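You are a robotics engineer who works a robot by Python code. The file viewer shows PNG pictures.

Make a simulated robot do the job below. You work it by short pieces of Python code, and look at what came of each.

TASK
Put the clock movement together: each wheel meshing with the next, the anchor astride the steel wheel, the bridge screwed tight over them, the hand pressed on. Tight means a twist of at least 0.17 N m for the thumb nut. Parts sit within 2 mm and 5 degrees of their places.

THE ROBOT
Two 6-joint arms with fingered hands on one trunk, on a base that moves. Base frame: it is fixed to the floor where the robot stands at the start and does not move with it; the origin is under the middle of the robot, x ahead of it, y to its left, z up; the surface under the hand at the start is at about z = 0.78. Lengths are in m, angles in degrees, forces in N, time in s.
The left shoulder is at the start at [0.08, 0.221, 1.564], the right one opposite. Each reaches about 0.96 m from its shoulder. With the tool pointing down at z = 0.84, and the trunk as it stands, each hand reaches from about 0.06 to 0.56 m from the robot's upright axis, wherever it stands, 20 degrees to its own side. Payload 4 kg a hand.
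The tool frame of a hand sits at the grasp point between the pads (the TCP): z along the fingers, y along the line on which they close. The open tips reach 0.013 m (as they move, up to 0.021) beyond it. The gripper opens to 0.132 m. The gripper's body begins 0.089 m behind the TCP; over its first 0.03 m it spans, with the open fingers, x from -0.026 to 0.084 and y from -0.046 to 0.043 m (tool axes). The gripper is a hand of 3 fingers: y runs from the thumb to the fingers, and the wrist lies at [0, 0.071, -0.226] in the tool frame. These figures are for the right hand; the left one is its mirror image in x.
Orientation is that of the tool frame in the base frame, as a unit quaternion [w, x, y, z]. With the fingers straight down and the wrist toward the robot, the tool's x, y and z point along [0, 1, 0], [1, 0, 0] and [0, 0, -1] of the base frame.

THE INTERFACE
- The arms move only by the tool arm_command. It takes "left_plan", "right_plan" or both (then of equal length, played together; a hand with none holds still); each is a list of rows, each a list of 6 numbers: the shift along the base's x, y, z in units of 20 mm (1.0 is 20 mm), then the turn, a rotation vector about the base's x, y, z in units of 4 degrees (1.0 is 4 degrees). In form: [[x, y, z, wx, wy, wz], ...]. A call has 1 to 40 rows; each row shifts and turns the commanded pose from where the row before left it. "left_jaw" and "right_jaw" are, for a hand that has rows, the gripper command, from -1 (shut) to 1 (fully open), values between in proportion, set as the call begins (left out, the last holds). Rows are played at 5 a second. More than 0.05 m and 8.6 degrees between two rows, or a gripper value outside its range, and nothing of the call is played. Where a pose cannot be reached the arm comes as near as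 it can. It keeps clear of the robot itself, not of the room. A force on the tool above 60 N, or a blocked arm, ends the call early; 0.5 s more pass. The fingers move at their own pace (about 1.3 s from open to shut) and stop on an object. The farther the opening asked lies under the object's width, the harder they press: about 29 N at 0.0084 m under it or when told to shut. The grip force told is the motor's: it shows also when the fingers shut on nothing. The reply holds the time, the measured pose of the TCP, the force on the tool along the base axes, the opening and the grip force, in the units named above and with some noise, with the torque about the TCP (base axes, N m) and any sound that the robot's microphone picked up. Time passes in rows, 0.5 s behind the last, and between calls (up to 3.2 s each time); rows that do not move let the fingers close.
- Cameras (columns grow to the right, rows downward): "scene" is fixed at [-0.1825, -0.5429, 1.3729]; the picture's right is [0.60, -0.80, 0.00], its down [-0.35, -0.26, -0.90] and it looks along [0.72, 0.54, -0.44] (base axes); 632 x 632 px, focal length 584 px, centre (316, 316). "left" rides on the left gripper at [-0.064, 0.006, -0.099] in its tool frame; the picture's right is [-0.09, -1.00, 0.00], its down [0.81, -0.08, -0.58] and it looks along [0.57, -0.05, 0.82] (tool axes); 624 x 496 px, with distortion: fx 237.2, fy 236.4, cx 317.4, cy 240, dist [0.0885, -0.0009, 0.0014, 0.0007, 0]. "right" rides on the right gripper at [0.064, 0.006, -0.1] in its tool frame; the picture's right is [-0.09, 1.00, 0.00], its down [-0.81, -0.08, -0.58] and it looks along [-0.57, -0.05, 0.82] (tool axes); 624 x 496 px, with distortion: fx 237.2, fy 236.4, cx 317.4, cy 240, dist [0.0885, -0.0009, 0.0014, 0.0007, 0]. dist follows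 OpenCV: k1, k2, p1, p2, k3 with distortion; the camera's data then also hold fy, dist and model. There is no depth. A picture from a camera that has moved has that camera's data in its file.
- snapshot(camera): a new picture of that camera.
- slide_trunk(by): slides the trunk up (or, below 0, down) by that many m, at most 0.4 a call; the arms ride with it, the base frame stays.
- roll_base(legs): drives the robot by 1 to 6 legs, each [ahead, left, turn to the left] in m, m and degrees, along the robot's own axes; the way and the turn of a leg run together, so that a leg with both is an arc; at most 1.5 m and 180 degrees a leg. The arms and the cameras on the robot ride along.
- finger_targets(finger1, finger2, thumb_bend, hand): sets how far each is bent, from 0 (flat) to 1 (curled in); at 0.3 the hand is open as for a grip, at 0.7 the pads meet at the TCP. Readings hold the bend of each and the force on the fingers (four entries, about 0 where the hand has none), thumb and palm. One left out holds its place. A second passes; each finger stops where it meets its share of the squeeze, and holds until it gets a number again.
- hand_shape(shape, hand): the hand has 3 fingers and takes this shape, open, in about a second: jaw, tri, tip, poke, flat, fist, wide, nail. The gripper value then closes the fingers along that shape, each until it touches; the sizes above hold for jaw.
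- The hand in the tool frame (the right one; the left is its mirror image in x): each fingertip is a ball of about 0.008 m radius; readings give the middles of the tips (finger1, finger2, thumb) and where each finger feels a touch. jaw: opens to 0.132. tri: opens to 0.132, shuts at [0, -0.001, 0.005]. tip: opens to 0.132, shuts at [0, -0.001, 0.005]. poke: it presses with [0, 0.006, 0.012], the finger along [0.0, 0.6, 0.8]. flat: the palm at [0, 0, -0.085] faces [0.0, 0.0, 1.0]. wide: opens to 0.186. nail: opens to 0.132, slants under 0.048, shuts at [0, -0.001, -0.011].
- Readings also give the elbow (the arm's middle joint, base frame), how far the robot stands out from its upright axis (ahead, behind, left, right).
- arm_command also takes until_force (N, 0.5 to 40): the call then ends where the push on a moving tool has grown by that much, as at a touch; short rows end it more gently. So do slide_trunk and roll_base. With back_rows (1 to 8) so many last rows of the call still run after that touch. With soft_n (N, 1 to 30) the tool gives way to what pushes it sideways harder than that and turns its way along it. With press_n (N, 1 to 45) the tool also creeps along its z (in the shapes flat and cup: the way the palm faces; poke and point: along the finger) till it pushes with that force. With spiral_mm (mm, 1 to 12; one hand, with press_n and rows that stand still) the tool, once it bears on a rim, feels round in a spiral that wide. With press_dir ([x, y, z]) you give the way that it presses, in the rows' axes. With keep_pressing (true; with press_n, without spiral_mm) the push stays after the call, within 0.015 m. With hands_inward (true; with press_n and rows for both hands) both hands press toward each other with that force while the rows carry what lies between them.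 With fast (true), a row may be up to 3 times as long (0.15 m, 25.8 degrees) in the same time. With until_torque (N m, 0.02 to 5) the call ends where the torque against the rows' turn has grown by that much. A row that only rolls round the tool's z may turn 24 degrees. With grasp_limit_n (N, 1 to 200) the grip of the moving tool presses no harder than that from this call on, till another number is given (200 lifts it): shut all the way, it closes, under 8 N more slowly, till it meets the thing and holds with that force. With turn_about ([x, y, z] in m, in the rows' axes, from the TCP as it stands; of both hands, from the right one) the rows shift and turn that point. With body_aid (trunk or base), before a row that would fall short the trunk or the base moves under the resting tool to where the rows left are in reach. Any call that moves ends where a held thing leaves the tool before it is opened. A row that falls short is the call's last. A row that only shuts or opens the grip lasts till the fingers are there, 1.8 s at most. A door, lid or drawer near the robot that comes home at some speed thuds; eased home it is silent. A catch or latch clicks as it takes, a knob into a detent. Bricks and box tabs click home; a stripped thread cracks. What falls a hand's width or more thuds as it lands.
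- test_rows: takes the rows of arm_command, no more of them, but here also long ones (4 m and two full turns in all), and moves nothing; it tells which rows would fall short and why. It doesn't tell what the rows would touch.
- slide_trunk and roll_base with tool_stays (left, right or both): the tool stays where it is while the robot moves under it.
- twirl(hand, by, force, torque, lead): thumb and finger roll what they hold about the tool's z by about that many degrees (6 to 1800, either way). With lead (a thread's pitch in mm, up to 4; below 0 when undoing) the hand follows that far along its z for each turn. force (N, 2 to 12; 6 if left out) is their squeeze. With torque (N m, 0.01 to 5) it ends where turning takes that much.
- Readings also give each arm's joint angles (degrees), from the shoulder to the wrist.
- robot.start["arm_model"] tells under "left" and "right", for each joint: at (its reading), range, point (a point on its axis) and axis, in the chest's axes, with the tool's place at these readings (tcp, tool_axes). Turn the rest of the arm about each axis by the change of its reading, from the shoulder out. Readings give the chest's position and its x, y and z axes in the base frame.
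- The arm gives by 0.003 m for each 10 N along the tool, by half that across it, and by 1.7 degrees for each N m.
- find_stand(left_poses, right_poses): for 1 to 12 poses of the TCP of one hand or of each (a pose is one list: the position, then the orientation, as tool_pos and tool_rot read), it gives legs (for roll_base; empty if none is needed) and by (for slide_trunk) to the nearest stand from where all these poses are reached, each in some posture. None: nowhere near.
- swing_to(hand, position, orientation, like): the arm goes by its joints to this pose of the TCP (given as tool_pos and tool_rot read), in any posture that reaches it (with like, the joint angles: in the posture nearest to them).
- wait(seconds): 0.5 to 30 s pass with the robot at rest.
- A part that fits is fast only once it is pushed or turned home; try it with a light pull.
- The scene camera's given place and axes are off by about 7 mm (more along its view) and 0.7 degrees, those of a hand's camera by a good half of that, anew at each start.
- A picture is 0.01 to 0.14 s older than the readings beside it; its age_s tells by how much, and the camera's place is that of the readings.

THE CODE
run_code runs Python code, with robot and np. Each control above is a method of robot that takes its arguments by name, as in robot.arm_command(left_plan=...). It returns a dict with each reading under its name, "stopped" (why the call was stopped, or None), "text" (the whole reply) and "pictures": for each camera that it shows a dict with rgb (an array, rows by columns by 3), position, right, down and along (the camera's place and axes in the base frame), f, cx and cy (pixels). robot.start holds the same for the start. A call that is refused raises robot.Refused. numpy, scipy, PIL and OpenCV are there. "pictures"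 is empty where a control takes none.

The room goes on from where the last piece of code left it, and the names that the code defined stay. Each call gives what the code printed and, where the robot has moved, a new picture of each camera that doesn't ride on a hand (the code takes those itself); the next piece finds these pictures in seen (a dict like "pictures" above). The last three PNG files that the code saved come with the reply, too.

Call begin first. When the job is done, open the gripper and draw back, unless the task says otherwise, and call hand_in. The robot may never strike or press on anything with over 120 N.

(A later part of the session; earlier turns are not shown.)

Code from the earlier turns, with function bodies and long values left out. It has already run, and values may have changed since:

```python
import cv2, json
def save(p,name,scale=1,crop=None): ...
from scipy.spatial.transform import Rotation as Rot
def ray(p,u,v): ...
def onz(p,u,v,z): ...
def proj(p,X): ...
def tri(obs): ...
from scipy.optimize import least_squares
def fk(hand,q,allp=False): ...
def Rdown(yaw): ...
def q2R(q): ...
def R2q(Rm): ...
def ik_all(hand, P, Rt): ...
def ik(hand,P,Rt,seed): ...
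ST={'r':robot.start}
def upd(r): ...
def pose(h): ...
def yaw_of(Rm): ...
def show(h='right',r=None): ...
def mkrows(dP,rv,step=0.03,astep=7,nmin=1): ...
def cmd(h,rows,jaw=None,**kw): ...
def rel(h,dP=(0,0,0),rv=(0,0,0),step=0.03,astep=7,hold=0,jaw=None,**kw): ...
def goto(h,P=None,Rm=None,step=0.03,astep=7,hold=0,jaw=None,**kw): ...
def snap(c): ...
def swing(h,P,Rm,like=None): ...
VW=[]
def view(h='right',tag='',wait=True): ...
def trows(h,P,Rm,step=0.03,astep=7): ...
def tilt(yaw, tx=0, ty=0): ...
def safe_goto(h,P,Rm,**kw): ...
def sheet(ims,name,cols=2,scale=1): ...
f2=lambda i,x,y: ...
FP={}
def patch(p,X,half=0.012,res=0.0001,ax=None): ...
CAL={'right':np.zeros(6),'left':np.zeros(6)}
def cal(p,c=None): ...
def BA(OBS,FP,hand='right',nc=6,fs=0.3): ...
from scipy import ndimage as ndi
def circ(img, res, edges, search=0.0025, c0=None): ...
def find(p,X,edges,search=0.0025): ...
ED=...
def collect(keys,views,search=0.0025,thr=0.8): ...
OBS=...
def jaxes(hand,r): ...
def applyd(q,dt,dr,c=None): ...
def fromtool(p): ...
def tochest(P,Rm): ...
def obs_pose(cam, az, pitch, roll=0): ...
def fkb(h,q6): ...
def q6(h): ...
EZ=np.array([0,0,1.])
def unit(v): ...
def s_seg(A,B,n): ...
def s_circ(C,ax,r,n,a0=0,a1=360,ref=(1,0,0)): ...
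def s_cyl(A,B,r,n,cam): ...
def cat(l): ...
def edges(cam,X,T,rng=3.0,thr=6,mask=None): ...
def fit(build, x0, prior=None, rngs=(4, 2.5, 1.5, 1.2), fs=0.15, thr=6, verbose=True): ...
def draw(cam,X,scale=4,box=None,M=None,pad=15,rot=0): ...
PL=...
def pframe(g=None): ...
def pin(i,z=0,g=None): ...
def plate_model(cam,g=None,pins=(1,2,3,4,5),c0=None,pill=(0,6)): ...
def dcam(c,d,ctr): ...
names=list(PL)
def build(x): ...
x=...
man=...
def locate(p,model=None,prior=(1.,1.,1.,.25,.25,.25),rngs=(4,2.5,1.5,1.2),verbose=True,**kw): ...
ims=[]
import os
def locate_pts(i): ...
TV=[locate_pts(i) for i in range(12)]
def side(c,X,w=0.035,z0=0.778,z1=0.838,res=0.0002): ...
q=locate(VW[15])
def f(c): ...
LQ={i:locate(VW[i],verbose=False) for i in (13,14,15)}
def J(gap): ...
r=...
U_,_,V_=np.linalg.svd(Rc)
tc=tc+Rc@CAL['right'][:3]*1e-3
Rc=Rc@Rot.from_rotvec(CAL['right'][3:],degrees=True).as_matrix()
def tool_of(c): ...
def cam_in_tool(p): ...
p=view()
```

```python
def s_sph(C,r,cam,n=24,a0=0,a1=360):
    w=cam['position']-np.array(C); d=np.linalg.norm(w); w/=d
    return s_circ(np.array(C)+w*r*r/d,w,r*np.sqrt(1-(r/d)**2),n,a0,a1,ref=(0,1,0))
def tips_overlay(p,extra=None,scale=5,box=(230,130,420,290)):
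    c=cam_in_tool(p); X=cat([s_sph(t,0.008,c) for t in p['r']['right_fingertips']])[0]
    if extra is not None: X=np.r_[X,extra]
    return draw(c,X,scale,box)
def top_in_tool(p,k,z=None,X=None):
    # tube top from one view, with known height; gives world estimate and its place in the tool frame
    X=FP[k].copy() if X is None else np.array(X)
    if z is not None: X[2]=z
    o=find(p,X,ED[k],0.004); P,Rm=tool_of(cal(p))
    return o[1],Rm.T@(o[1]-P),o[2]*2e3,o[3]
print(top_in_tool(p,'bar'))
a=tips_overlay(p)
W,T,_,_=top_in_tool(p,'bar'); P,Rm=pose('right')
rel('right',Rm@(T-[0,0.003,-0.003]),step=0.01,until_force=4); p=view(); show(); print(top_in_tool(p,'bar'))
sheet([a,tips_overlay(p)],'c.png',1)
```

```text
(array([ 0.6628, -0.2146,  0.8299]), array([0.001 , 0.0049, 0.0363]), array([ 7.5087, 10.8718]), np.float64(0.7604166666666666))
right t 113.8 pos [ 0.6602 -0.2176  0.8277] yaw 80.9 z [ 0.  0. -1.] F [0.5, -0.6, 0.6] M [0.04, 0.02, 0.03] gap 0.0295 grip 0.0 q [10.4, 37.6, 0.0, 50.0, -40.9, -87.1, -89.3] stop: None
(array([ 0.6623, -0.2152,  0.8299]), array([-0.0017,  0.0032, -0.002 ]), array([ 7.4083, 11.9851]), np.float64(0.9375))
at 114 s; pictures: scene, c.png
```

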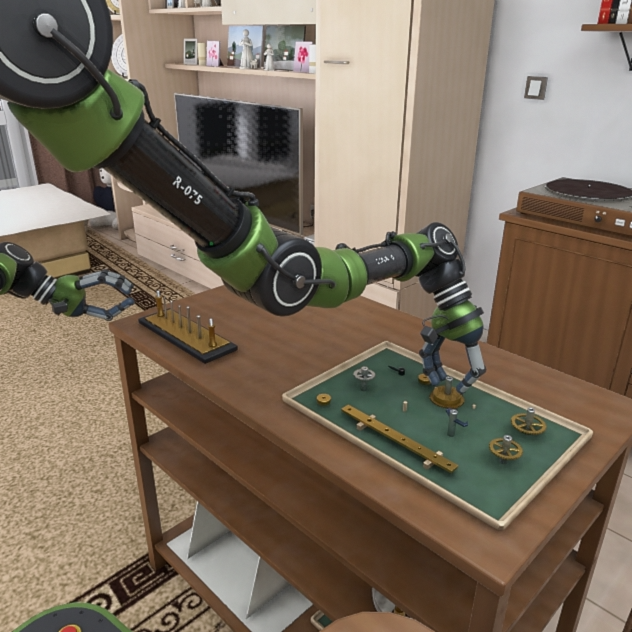

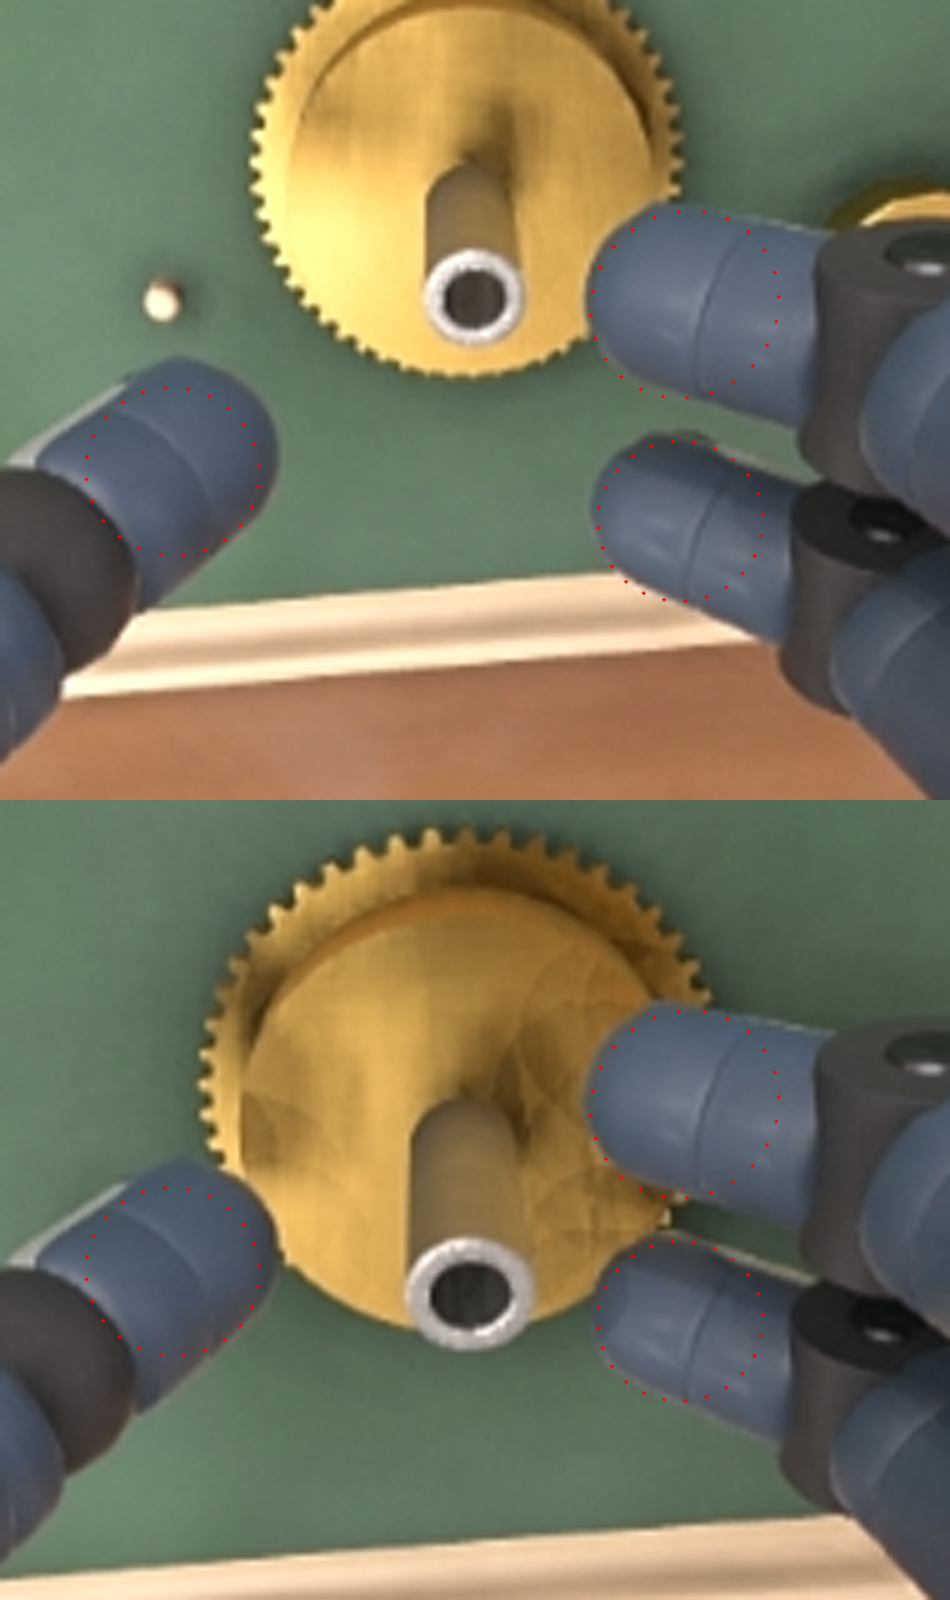

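```python
def centre(k,want,z=None,n=3,tol=0.0004,X=None):
    for it in range(n+1):
        p=view(); W,T,D,inl=top_in_tool(p,k,z,X); e=T-np.array(want); P,Rm=pose('right')
        print('  in tool',(T*1e3).round(2),'D',D.round(2),'inl %.2f'%inl,'world',W,'P',P)
        if (np.abs(e[:2]).max()<tol and abs(e[2])<0.0008) or it==n: return p
        rel('right',Rm@e)
p=centre('bar',[0,0.003,-0.003])
r=rel('right',jaw=-1,hold=5,grasp_limit_n=10); show(); print(r['text'])
p=view(); print(top_in_tool(p,'bar')); save(tips_overlay(p),'c.png')
```

```text
in tool [-1.67  3.22 -1.97] D [ 7.41 12.01] inl 0.94 world [ 0.6622 -0.2152  0.8299] P [ 0.6603 -0.2176  0.8277]
  in tool [ 0.56  2.83 -4.55] D [ 7.27 11.73] inl 0.91 world [ 0.6611 -0.2138  0.8299] P [ 0.6616 -0.2171  0.8269]
  in tool [-1.1   3.04 -1.  ] D [ 7.45 12.04] inl 0.88 world [ 0.6613 -0.2159  0.8299] P [ 0.661  -0.2165  0.8284]
  in tool [ 0.27  3.31 -3.11] D [ 7.38 11.97] inl 0.92 world [ 0.6626 -0.2136  0.8299] P [ 0.663  -0.2177  0.8276]
right t 120.0 pos [ 0.6629 -0.2177  0.8271] yaw 80.9 z [ 0.  0. -1.] F [0.1, -1.6, 0.5] M [-0.02, 0.02, 0.02] gap 0.0 grip 9.5 q [10.4, 38.0, 0.0, 49.0, -40.9, -86.7, -88.9] stop: None
time: 120.0
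left_tool_pos: [0.4829, 0.4454, 0.8782]
left_tool_rot: [0.658, 0.662, 0.254, 0.252]
left_wrist_force: [-0.6, -0.5, -0.7]
left_mean force: [0.05, -0.01, -0.1]
left_moment: [0.0, 0.0, 0.01]
left_finger_gap: 0.0132
left_grasp_force: 0.1
left_shape: jaw
left_bend: [0.66, 0.66, 0.66]
left_finger forces: [0.1, 0.1, 0.0, 0.1, 0.1, 0.0]
left_fingertips: [[-0.0122, 0.0143, 0.0049], [0.0121, 0.0154, 0.0054], [0.0005, -0.0163, 0.0036]]
left_joint angles: [39.9, -7.7, 0.0, 93.1, 50.5, -85.8, -91.7]
left_elbow: [0.0725, 0.4081, 1.0083]
right_tool_pos: [0.6629, -0.2177, 0.8271]
right_tool_rot: [0.0, 0.079, 0.997, 0.0]
right_wrist_force: [0.1, -1.6, 0.5]
right_mean force: [0.0, -0.17, 0.04]
right_moment: [-0.02, 0.02, 0.02]
right_finger_gap: 0.0
right_grasp_force: 9.5
right_shape: jaw
right_bend: [0.72, 0.72, 0.73]
right_finger forces: [5.1, 5.3, 0.0, 0.1, 4.5, 0.0]
right_fingertips: [[0.0125, 0.0045, 0.0043], [-0.012, 0.0035, 0.0032], [-0.0012, -0.0024, 0.0009]]
right_touch: [[0.0056, 0.0108, -0.0009], [-0.0061, 0.0099, -0.0006], [0.0005, 0.0034, 0.0024]]
right_joint angles: [10.4, 38.0, 0.0, 49.0, -40.9, -86.7, -88.9]
right_elbow: [0.3395, -0.0678, 1.1123]
right joints allow a turn about the tool's z of: [30.0, -70.0]
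trunk travel left (down, up): [-0.636, 0.204]
robot x, y, heading: [0.0047, 0.1965, -0.1]
stands out: [0.72, 0.29, 0.481, 0.469]
chest position: [0.004, 0.1747, 1.3866]
chest axes: [[1.0, -0.0003, -0.0025], [0.0004, 0.9999, 0.0159], [0.0025, -0.0159, 0.9999]]
(array([ 0.6578, -0.213 ,  0.8299]), array([ 0.0051,  0.0032, -0.0035]), array([ 8.1417, 11.013 ]), np.float64(0.17708333333333334))
at 121 s; pictures: scene, c.png
```

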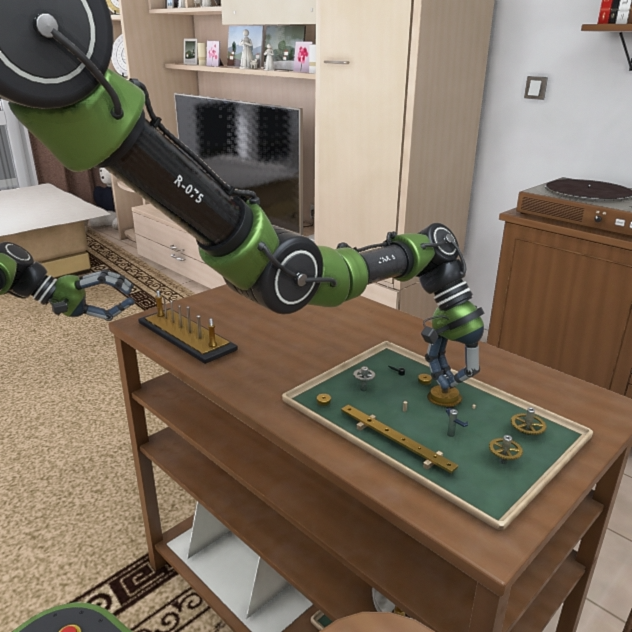

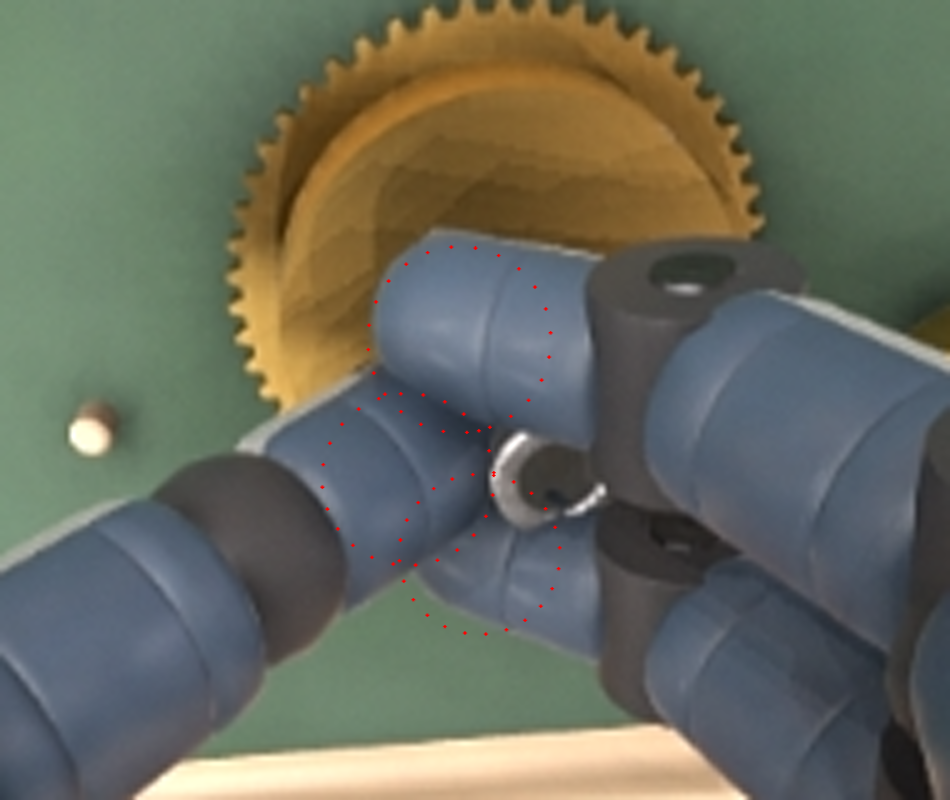

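```python
def prep(c):
    if '_f' not in c: c['_f']=cv2.GaussianBlur(c['rgb'].astype(np.float32),(0,0),0.5)
    return c
def bluemask(c):
    g=c['rgb'].astype(int); m=((g[...,2]-g[...,0]>12)&(g[...,2]-g[...,1]>4))
    m=ndi.binary_opening(m,iterations=2); return ndi.binary_dilation(m,iterations=3)
# drum size from the picture before closing
c=prep(cal(VW[-2])); c['mask']=bluemask(c)
W,T,_,_=top_in_tool(VW[-2],'bar')
def b(x): return [(c,*cat([s_circ(W+[x[0]*1e-3,x[1]*1e-3,-x[2]*1e-3],EZ,x[3]*1e-3,60)]))]
x,sd,M=fit(b,[0,0,31,25],prior=[.1,.1,3,3]); print(x,sd); a=draw(c,b(x)[0][1],4,(230,110,420,290))
dz,rd=x[2:4]*1e-3
c2=prep(cal(VW[-1])); c2['mask']=bluemask(c2)
def b(x):
    top=W+np.array(x[:3])*1e-3; ax=unit([np.radians(x[3]),np.radians(x[4]),1])
    return [(c2,*cat([s_circ(top-ax*dz,ax,rd,60),s_circ(top,ax,0.006,30)]))]
x,sd,M=fit(b,[1,7,0,0,4],prior=[3,3,2,5,5],rngs=(6,4,2.5,1.5)); print(x,sd)
sheet([a,draw(c2,b(x)[0][1],4,(230,110,420,290))],'c.png',2)
```

```text
fit: n 41 of 60 med px 0.16 inl 0.76
[ 0.0074  0.0443 30.9478 25.0806] [0.166  0.0837 0.3796 0.0896]
  fit: n 35 of 90 med px 0.25 inl 0.69
[1.2762 5.9912 0.3816 2.4418 1.4162] [0.181  0.1729 0.3817 0.4748 0.3605]
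at 121 s; pictures: c.png
```

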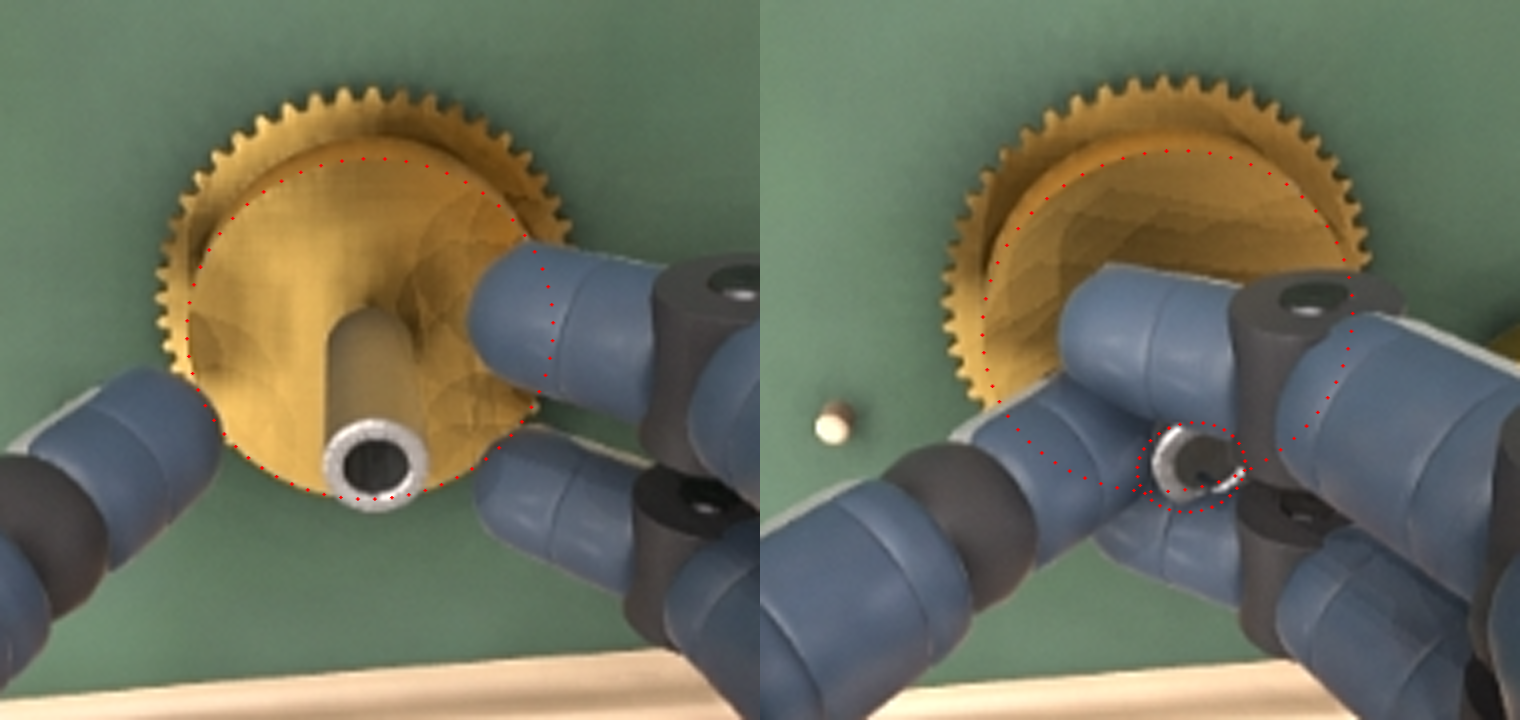

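```python
r=upd(robot.wait(seconds=2)); print(r['right_mean force'])
r=rel('right',[0,0,0.015],step=0.004); show()
r=upd(robot.wait(seconds=2)); print(r['right_mean force'],r['right_finger forces'],r.get('right_touch'),r['right_fingertips'])
p=view(wait=False)
def part_fit_tool(p,model,x0,prior=(2,2,1.5,4,4),rngs=(5,3,2,1.3),verbose=True):
    c=prep(cam_in_tool(p)); c['mask']=bluemask(c)
    def b(x): return [(c,*model(np.array(x[:3])*1e-3,unit([np.radians(x[3]),np.radians(x[4]),-1]),c))]
    x,sd,M=fit(b,x0,prior,rngs,verbose=verbose)
    if verbose: print('  top in tool',x[:3].round(2),'tilt',x[3:5].round(2),'sd',sd.round(2))
    return x,draw(c,b(x)[0][1],5,(230,110,420,290))
def m_bar(top,ax,c): return cat([s_circ(top-ax*dz,ax,rd,60)])
x,im=part_fit_tool(p,m_bar,[0,9.5,-3,0,1.5]); save(im,'c.png')
```

```text
[-0.28, -0.1, -0.03]
right t 123.7 pos [ 0.662  -0.2181  0.8404] yaw 80.9 z [ 0.  0. -1.] F [0.1, -0.5, -1.4] M [0.0, -0.02, 0.0] gap 0.0 grip 10.2 q [10.4, 37.5, 0.0, 52.5, -40.8, -88.9, -90.8] stop: None
[0.04, -0.07, -1.21] [5.2, 5.4, 0.1, 0.1, 4.2, 0.0] [[0.0062, 0.0097, -0.002], [-0.0062, 0.0101, -0.0029], [0.0001, 0.0048, 0.0017]] [[0.0116, 0.0035, 0.0025], [-0.012, 0.0035, 0.0032], [-0.0001, -0.0008, 0.0007]]
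  fit: n 32 of 60 med px 0.28 inl 0.62
  top in tool [-0.76 14.72 -8.4 ] tilt [-6.59  7.15] sd [0.17 0.48 0.38 0.44 0.94]
at 126 s; pictures: scene, c.png
```

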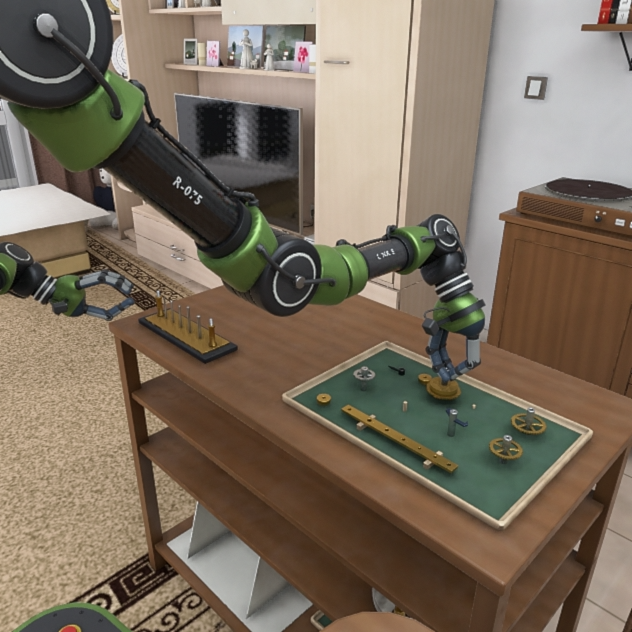

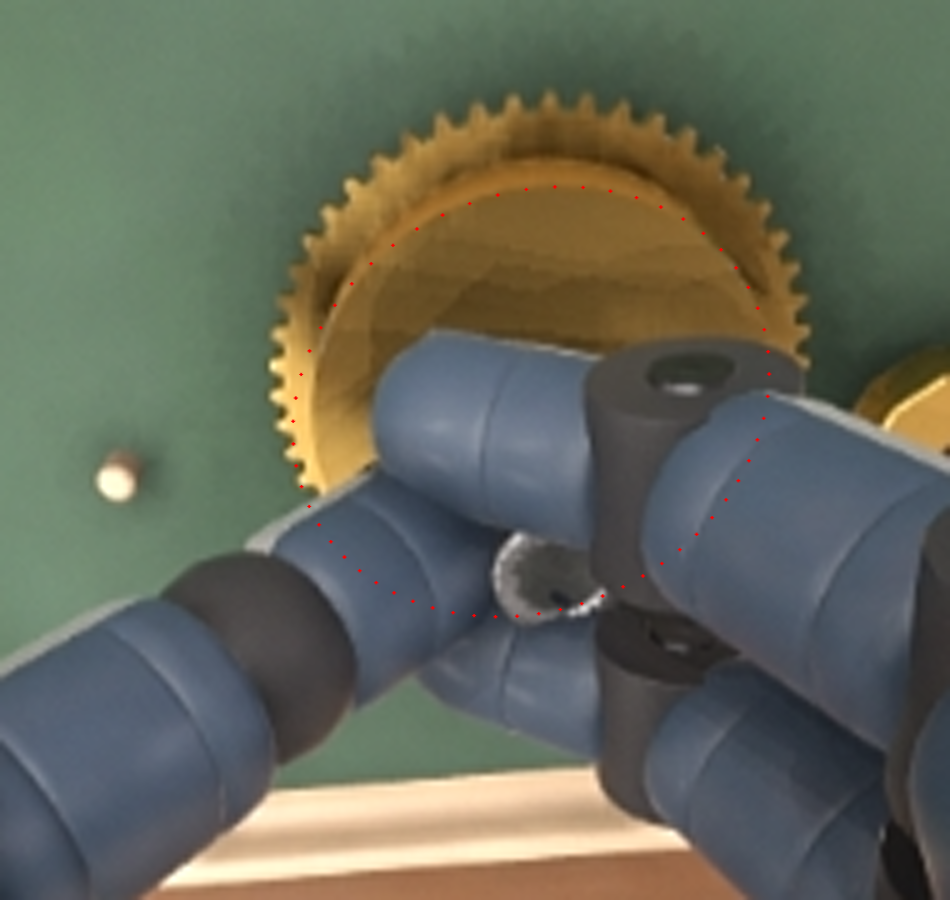

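```python
P,Rm=pose('right')
rel('right',Rm@np.array([0,-0.011,0]),step=0.004)
r=rel('right',[0,0,-0.0145],step=0.001,until_force=2.5); show()
r=upd(robot.wait(seconds=1)); print(r['right_mean force']); ims=[snap('right')['rgb'][110:290,230:420]]
def ft(**k):
    r=upd(robot.finger_targets(hand='right',**k)); print(k,r['right_bend'],r['right_finger forces'],r['right_wrist_force'],r.get('right_touch'),r['stopped']); return r
ft(thumb_bend=0.62); ims.append(snap('right')['rgb'][110:290,230:420])
ft(finger1=0.66); ims.append(snap('right')['rgb'][110:290,230:420])
sheet(ims,'c.png',2,3)
```

```text
right t 130.6 pos [ 0.6616 -0.2288  0.8262] yaw 80.9 z [ 0.  0. -1.] F [0.1, -0.6, -1.7] M [0.02, -0.01, -0.01] gap 0.0 grip 10.2 q [11.4, 38.2, 0.0, 48.8, -40.9, -85.9, -89.6] stop: None
[-0.06, -0.07, -1.01]
{'thumb_bend': 0.62} [0.72, 0.72, 0.65] [4.6, 4.7, 0.0, 0.0, 0.0, 0.1] [0.6, -0.5, -1.9] [[0.0063, 0.0105, -0.0013], [-0.0065, 0.0102, -0.0016], None] None
{'finger1': 0.66} [0.69, 0.72, 0.64] [4.8, 4.6, 0.0, 0.0, 0.0, 0.2] [0.1, -0.1, -1.1] [[0.0062, 0.015, 0.0009], [-0.006, 0.0141, -0.002], None] None
at 133 s; pictures: scene, c.png
```

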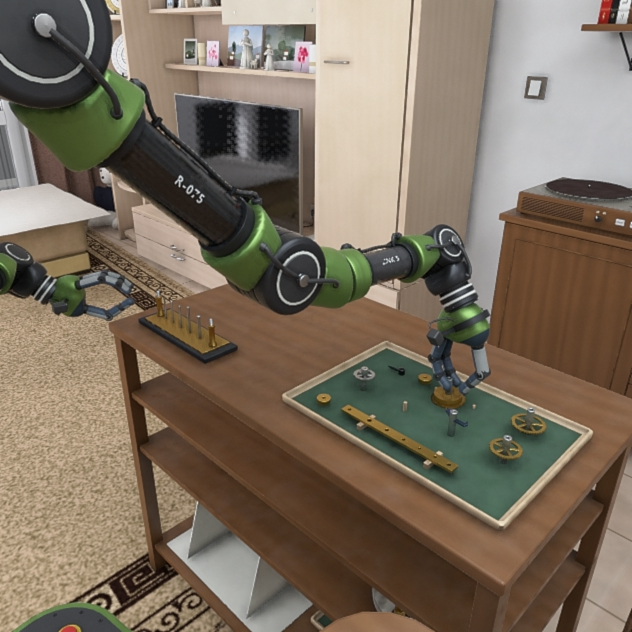

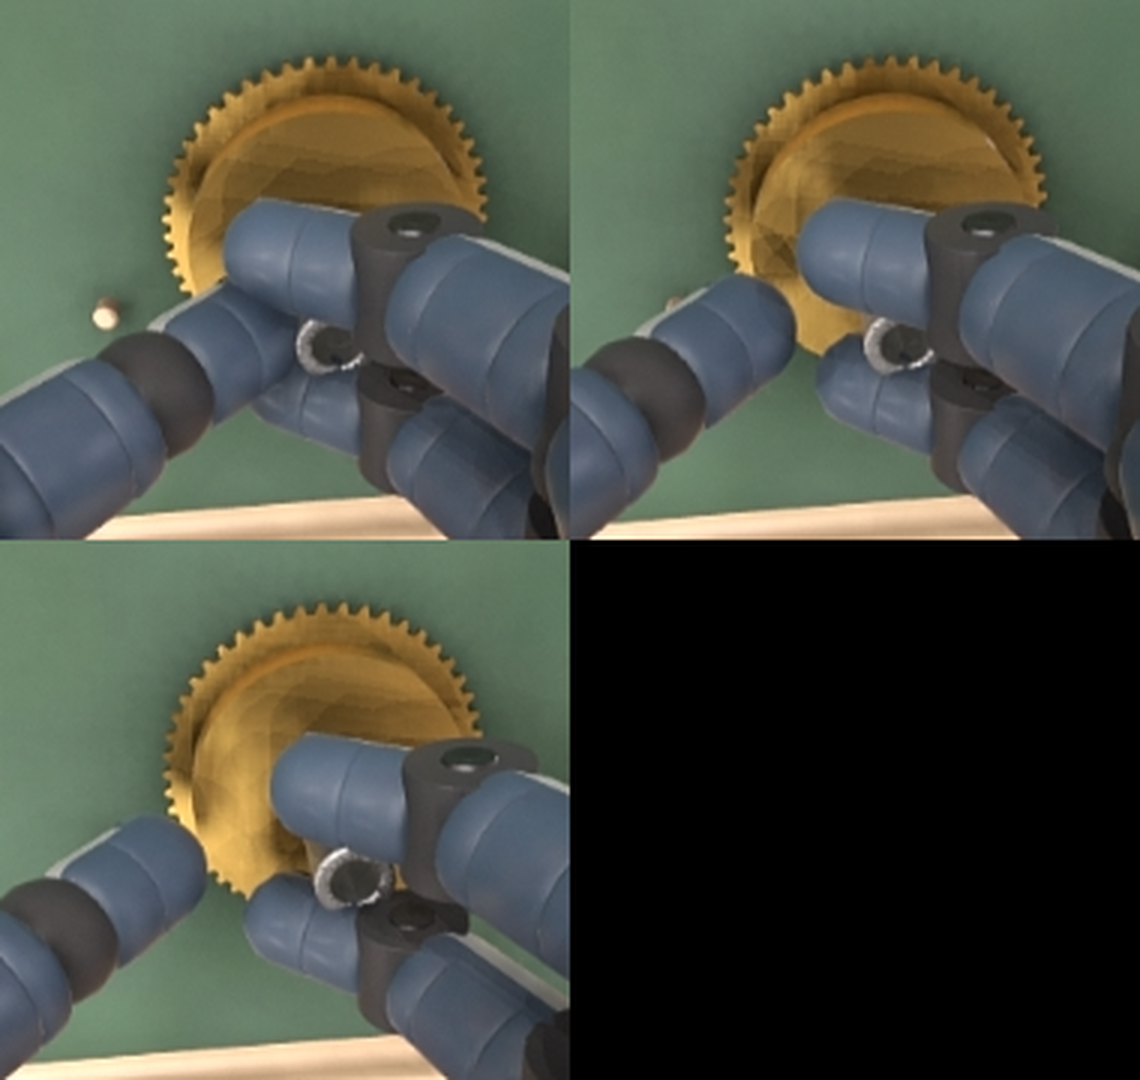

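```python
def meanF(h='right',s=1.0):
    r=upd(robot.wait(seconds=s)); return np.array(r[h+'_mean force'])
for i in range(6):
    rel('right',[0,0,-0.001]); F=meanF(); print(pose('right')[0],F)
    if F[2]>0.2: break
ims=[snap('right')['rgb'][110:290,230:420]]
ft(finger1=0.63); ims.append(snap('right')['rgb'][110:290,230:420])
ft(finger1=0.60); ims.append(snap('right')['rgb'][110:290,230:420]); print(meanF())
sheet(ims,'c.png',2,3)
```

```text
[ 0.6612 -0.229   0.8264] [-0.57 -0.13  1.67]
{'finger1': 0.63} [0.62, 0.72, 0.64] [1.5, 1.7, 0.0, 0.1, 0.1, 0.0] [0.3, -0.7, 0.1] [[0.0052, 0.0226, 0.0042], [-0.0066, 0.0212, -0.0045], None] None
{'finger1': 0.6} [0.59, 0.72, 0.64] [0.0, 0.1, 0.0, 0.0, 0.0, 0.1] [0.2, 0.0, -0.6] None None
[0.3  0.   0.03]
at 138 s; pictures: scene, c.png
```

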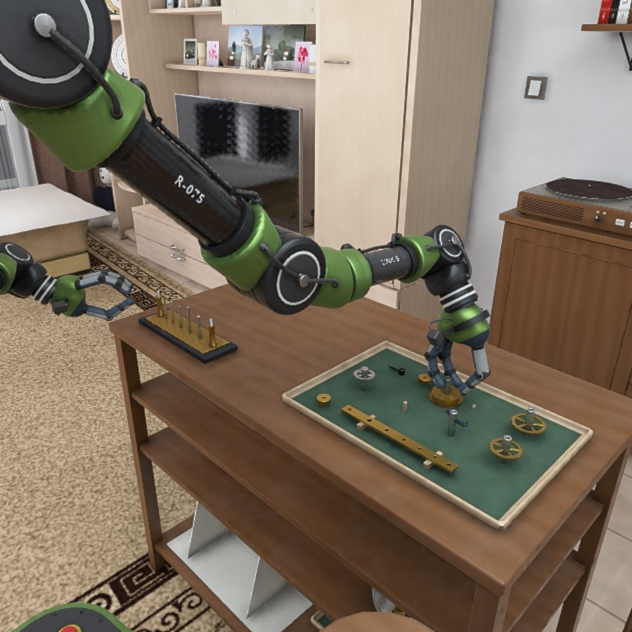

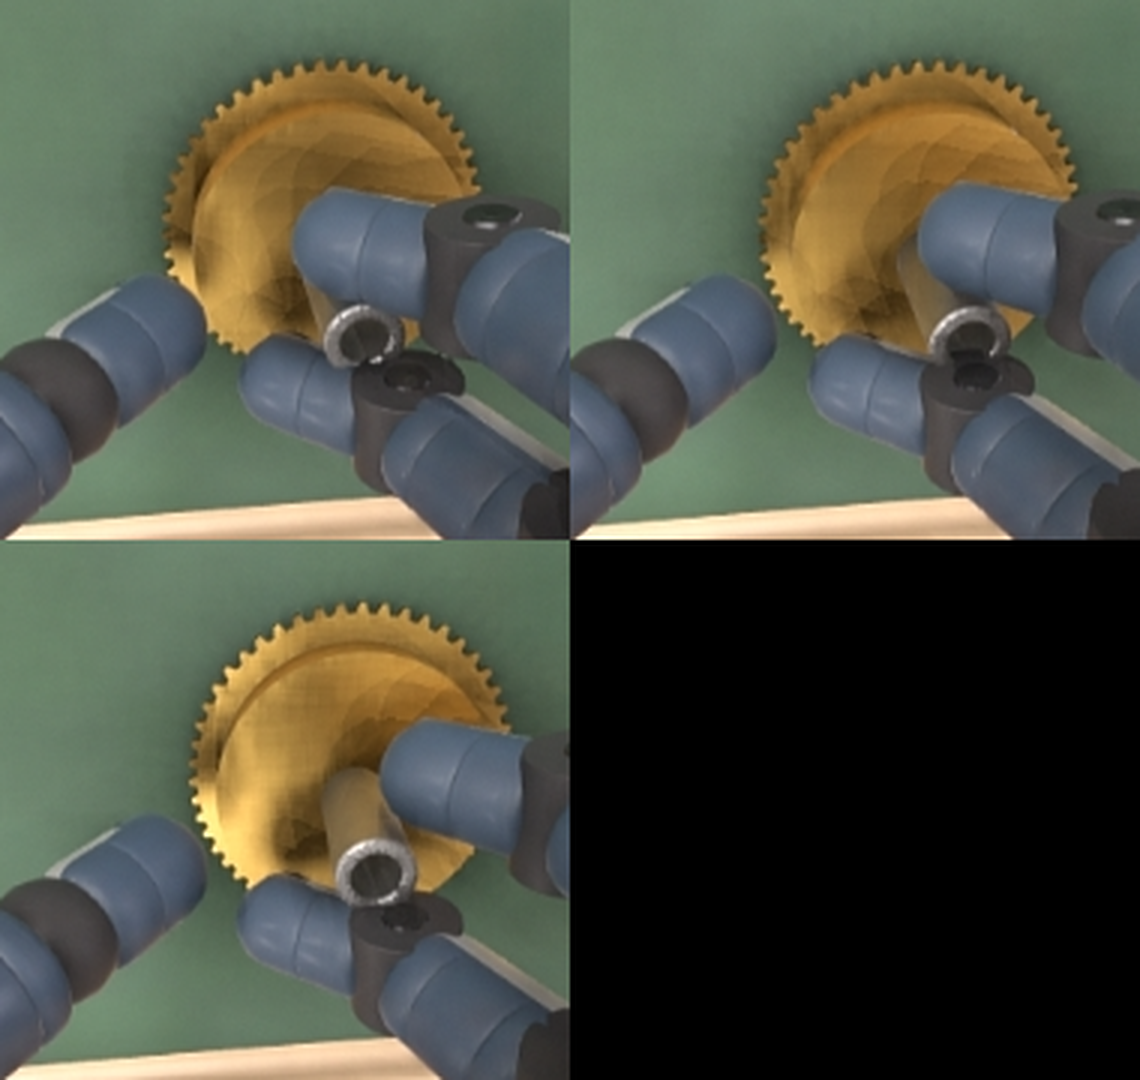

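```python
rel('right',[0,0,0.02],step=0.005); show()
upd(robot.hand_shape(shape='jaw',hand='right')) if False else None
rel('right',jaw=J(0.03),hold=3)
p=view(); P,Rm=tool_of(cal(p)); X=FP['bar']+Rm@np.array([0.002,0.007,0]); print(top_in_tool(p,'bar',X=X))
FP['bar']=top_in_tool(p,'bar',X=X)[0]
def centre(k,want,z=None,n=3,tol=0.0006,X=None,gain=0.7):
    # xy from the picture (height known), z from the mean of the two pose readings
    for it in range(n+1):
        p=view(); W,T,D,inl=top_in_tool(p,k,z,X); e=T-np.array(want); P,Rm=pose('right')
        print('  in tool',(T*1e3).round(2),'D',D.round(2),'inl %.2f'%inl,'world',W,'P',P)
        if (np.abs(e[:2]).max()<tol and abs(e[2])<0.001) or it==n: return p
        rel('right',Rm@e*(1 if np.linalg.norm(e)>0.004 else gain),step=0.008)
P,Rm=pose('right'); T=top_in_tool(p,'bar')[1]; rel('right',Rm@np.array([T[0],T[1]-0.003,0]))
p=centre('bar',[0,0.003,-0.003])
ims=[]
for g in (0.008,0.004):
    r=rel('right',jaw=J(g),hold=3,grasp_limit_n=10); print(g,r['right_finger_gap'],r['right_grasp_force'],r['right_finger forces'],r.get('right_touch'),r['right_fingertips']); ims.append(tips_overlay(view(),scale=3))
sheet(ims,'c.png')
```

```text
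right t 139.5 pos [ 0.6619 -0.2304  0.8448] yaw 80.9 z [ 0.  0. -1.] F [0.8, 0.3, -0.5] M [0.04, 0.01, 0.01] gap 0.0323 grip 0.0 q [11.4, 37.6, 0.0, 53.0, -40.8, -88.7, -92.0] stop: None
(array([ 0.6642, -0.2124,  0.8299]), array([-0.0006,  0.0167,  0.0151]), array([ 7.3569, 10.604 ]), np.float64(0.5104166666666666))
  in tool [ 0.35  3.27 16.01] D [ 7.49 10.91] inl 0.71 world [ 0.6642 -0.2115  0.8299] P [ 0.6639 -0.2151  0.8461]
  in tool [-0.96  2.89 -3.83] D [ 7.39 11.98] inl 0.91 world [ 0.6641 -0.2118  0.8299] P [ 0.6622 -0.213   0.8264]
  in tool [ 0.52  3.1  -3.93] D [ 7.34 11.87] inl 0.93 world [ 0.662  -0.2117  0.8299] P [ 0.6648 -0.215   0.8259]
0.008 0.0081 2.9 [0.4, 0.6, 0.0, 0.0, 0.8, 0.1] [[0.0058, 0.0047, 0.004], [-0.0068, 0.0066, 0.0046], [0.0011, -0.0025, 0.0032]] [[0.0119, 0.0107, 0.0047], [-0.0114, 0.0101, 0.0041], [0.0, -0.0101, 0.0023]]
0.004 0.0032 2.0 [1.9, 1.4, 0.1, 0.0, 1.5, 0.1] [[0.0056, 0.0061, 0.0047], [-0.005, 0.0067, 0.0044], [0.0019, -0.0009, 0.0038]] [[0.0125, 0.0086, 0.0054], [-0.0116, 0.0077, 0.0048], [0.0003, -0.0095, 0.0033]]
at 150 s; pictures: scene, c.png
```

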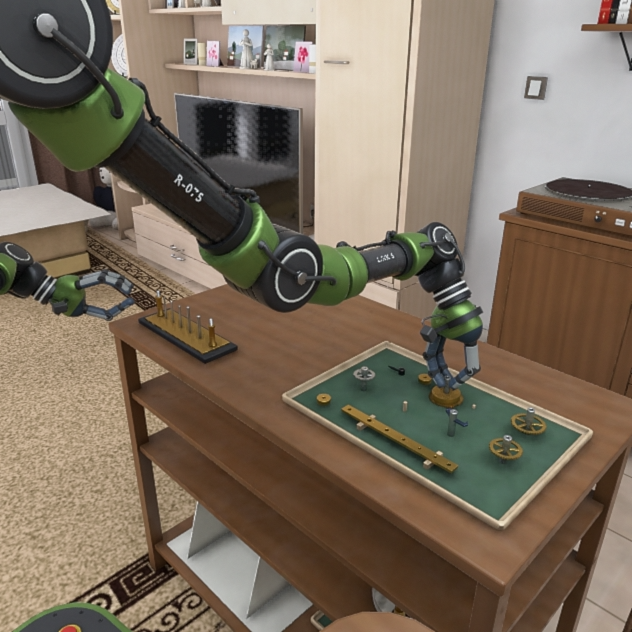

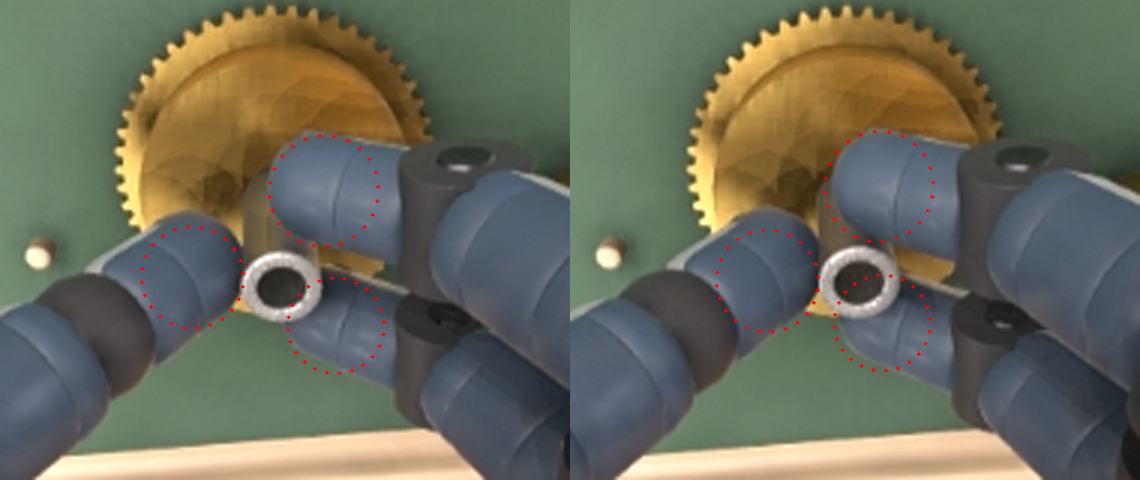

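```python
def m_bar(top,ax,c): return cat([s_circ(top-ax*dz,ax,rd,60),s_circ(top,ax,0.006,30),s_circ(top,ax,0.0036,20)])
x,im0=part_fit_tool(VW[-1],m_bar,[0,4,-3.5,0,0])
r=rel('right',[0,0,0.009],step=0.003)
for i in range(2):
    F=meanF(s=2); r=ST['r']; print(F,r['right_finger forces'],r.get('right_touch'))
    p=view(wait=False); x,im=part_fit_tool(p,m_bar,x)
sheet([im0,im],'c.png',2,0.8)
```

```text
fit: n 71 of 110 med px 0.14 inl 0.83
  top in tool [ 1.79  4.46 -3.83] tilt [2.04 0.89] sd [0.15 0.05 0.27 0.16 0.18]
[ 0.24  0.23 -0.57] [0.8, 0.7, 0.0, 0.0, 0.5, 0.1] [[0.0051, 0.0068, 0.0047], [-0.005, 0.0074, 0.0057], [0.0007, -0.0016, 0.0033]]
  fit: n 45 of 110 med px 0.30 inl 0.62
  top in tool [ 3.39  3.68 -2.72] tilt [ 1.1  -3.01] sd [0.2  0.1  0.36 0.3  0.22]
[-0.03 -0.07 -0.68] [0.7, 0.7, 0.0, 0.1, 0.5, 0.0] [[0.0053, 0.0054, 0.0048], [-0.0048, 0.0067, 0.0043], [0.0011, -0.0016, 0.0042]]
  fit: n 59 of 110 med px 0.32 inl 0.59
  top in tool [3.23 4.05 1.74] tilt [ 1.01 -1.89] sd [0.18 0.07 0.32 0.23 0.22]
at 155 s; pictures: scene, c.png
```

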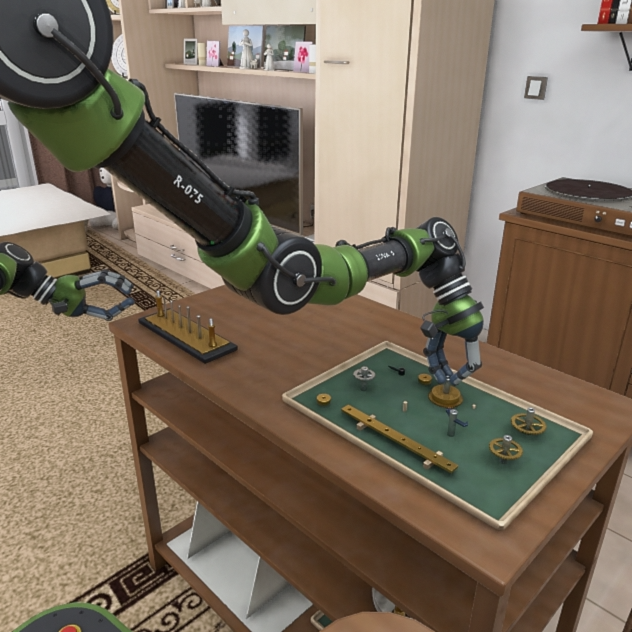

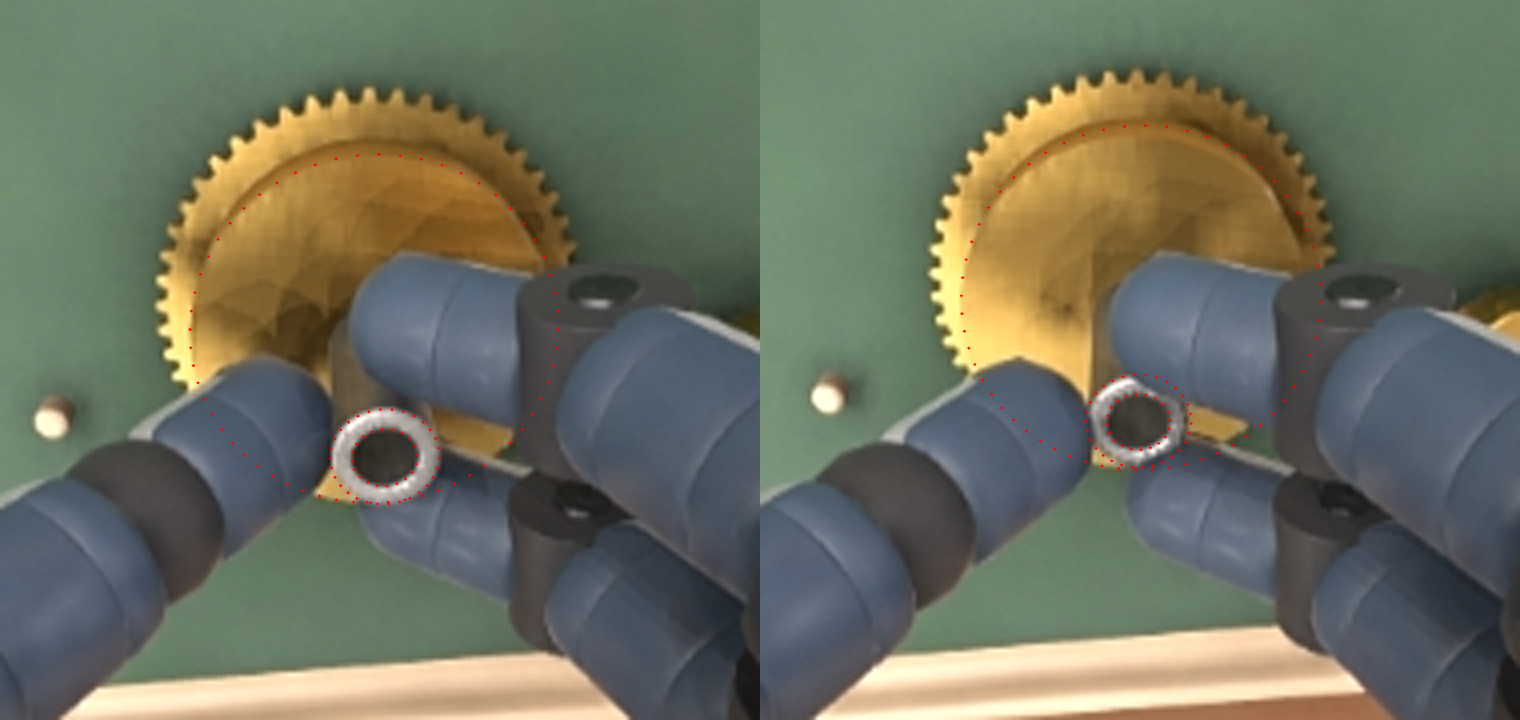

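```python
rel('right',jaw=J(0.03),hold=2); rel('right',[0,0,0.025],step=0.01)
for n,o in dict(pegA=[(2,641,530),(1,430,533),(6,681,533)],pegB=[(2,501,541),(4,803,465),(6,526,521),(0,82,473)]).items():
    FP[n],e=tri([(TV[i],(x+.5)/2-.5,(y+.5)/2-.5) for i,x,y in o]); print(n,FP[n],e)
# barrel shape from the early tray views
B0=np.array([0.6618,-0.2151,0]); 
for c in TV: prep(c); c['mask']=bluemask(c)
def b(x):
    out=[]
    for i in (2,3,6,7,8,10):
        c=TV[i]; w=c['position']-B0; a=np.degrees(np.arctan2(w[1],w[0]))
        out.append((c,*cat([s_circ(B0+EZ*x[0]*1e-3,EZ,x[1]*1e-3,40),s_circ(B0+EZ*x[2]*1e-3,EZ,x[1]*1e-3,20,a-60,a+60)])))
    return out
x,sd,M=fit(b,[799,25,788],prior=[2,2,3],rngs=(2.5,1.5,1.2)); print(x,sd)
sheet([draw(c,X,6) for c,X,T in b(x)],'c.png',3)
print(trows('right',FP['bar']+[0,0,0.03],Rdown(130)))
```

```text
pegA [ 0.6806 -0.1849  0.7876] [0.18, 0.38, 0.56]
pegB [ 0.668  -0.2644  0.7875] [0.24, 0.38, 0.47, 0.58]
  fit: n 346 of 360 med px 0.14 inl 0.85
[799.0855  24.9824 788.5263] [0.0624 0.0347 0.1056]
every row is in reach
right fingertips at the last pose, as now bent (base frame): [[0.641, -0.204, 0.855], [0.66, -0.189, 0.855], [0.681, -0.232, 0.856]]
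at 157 s; pictures: scene, c.png
```

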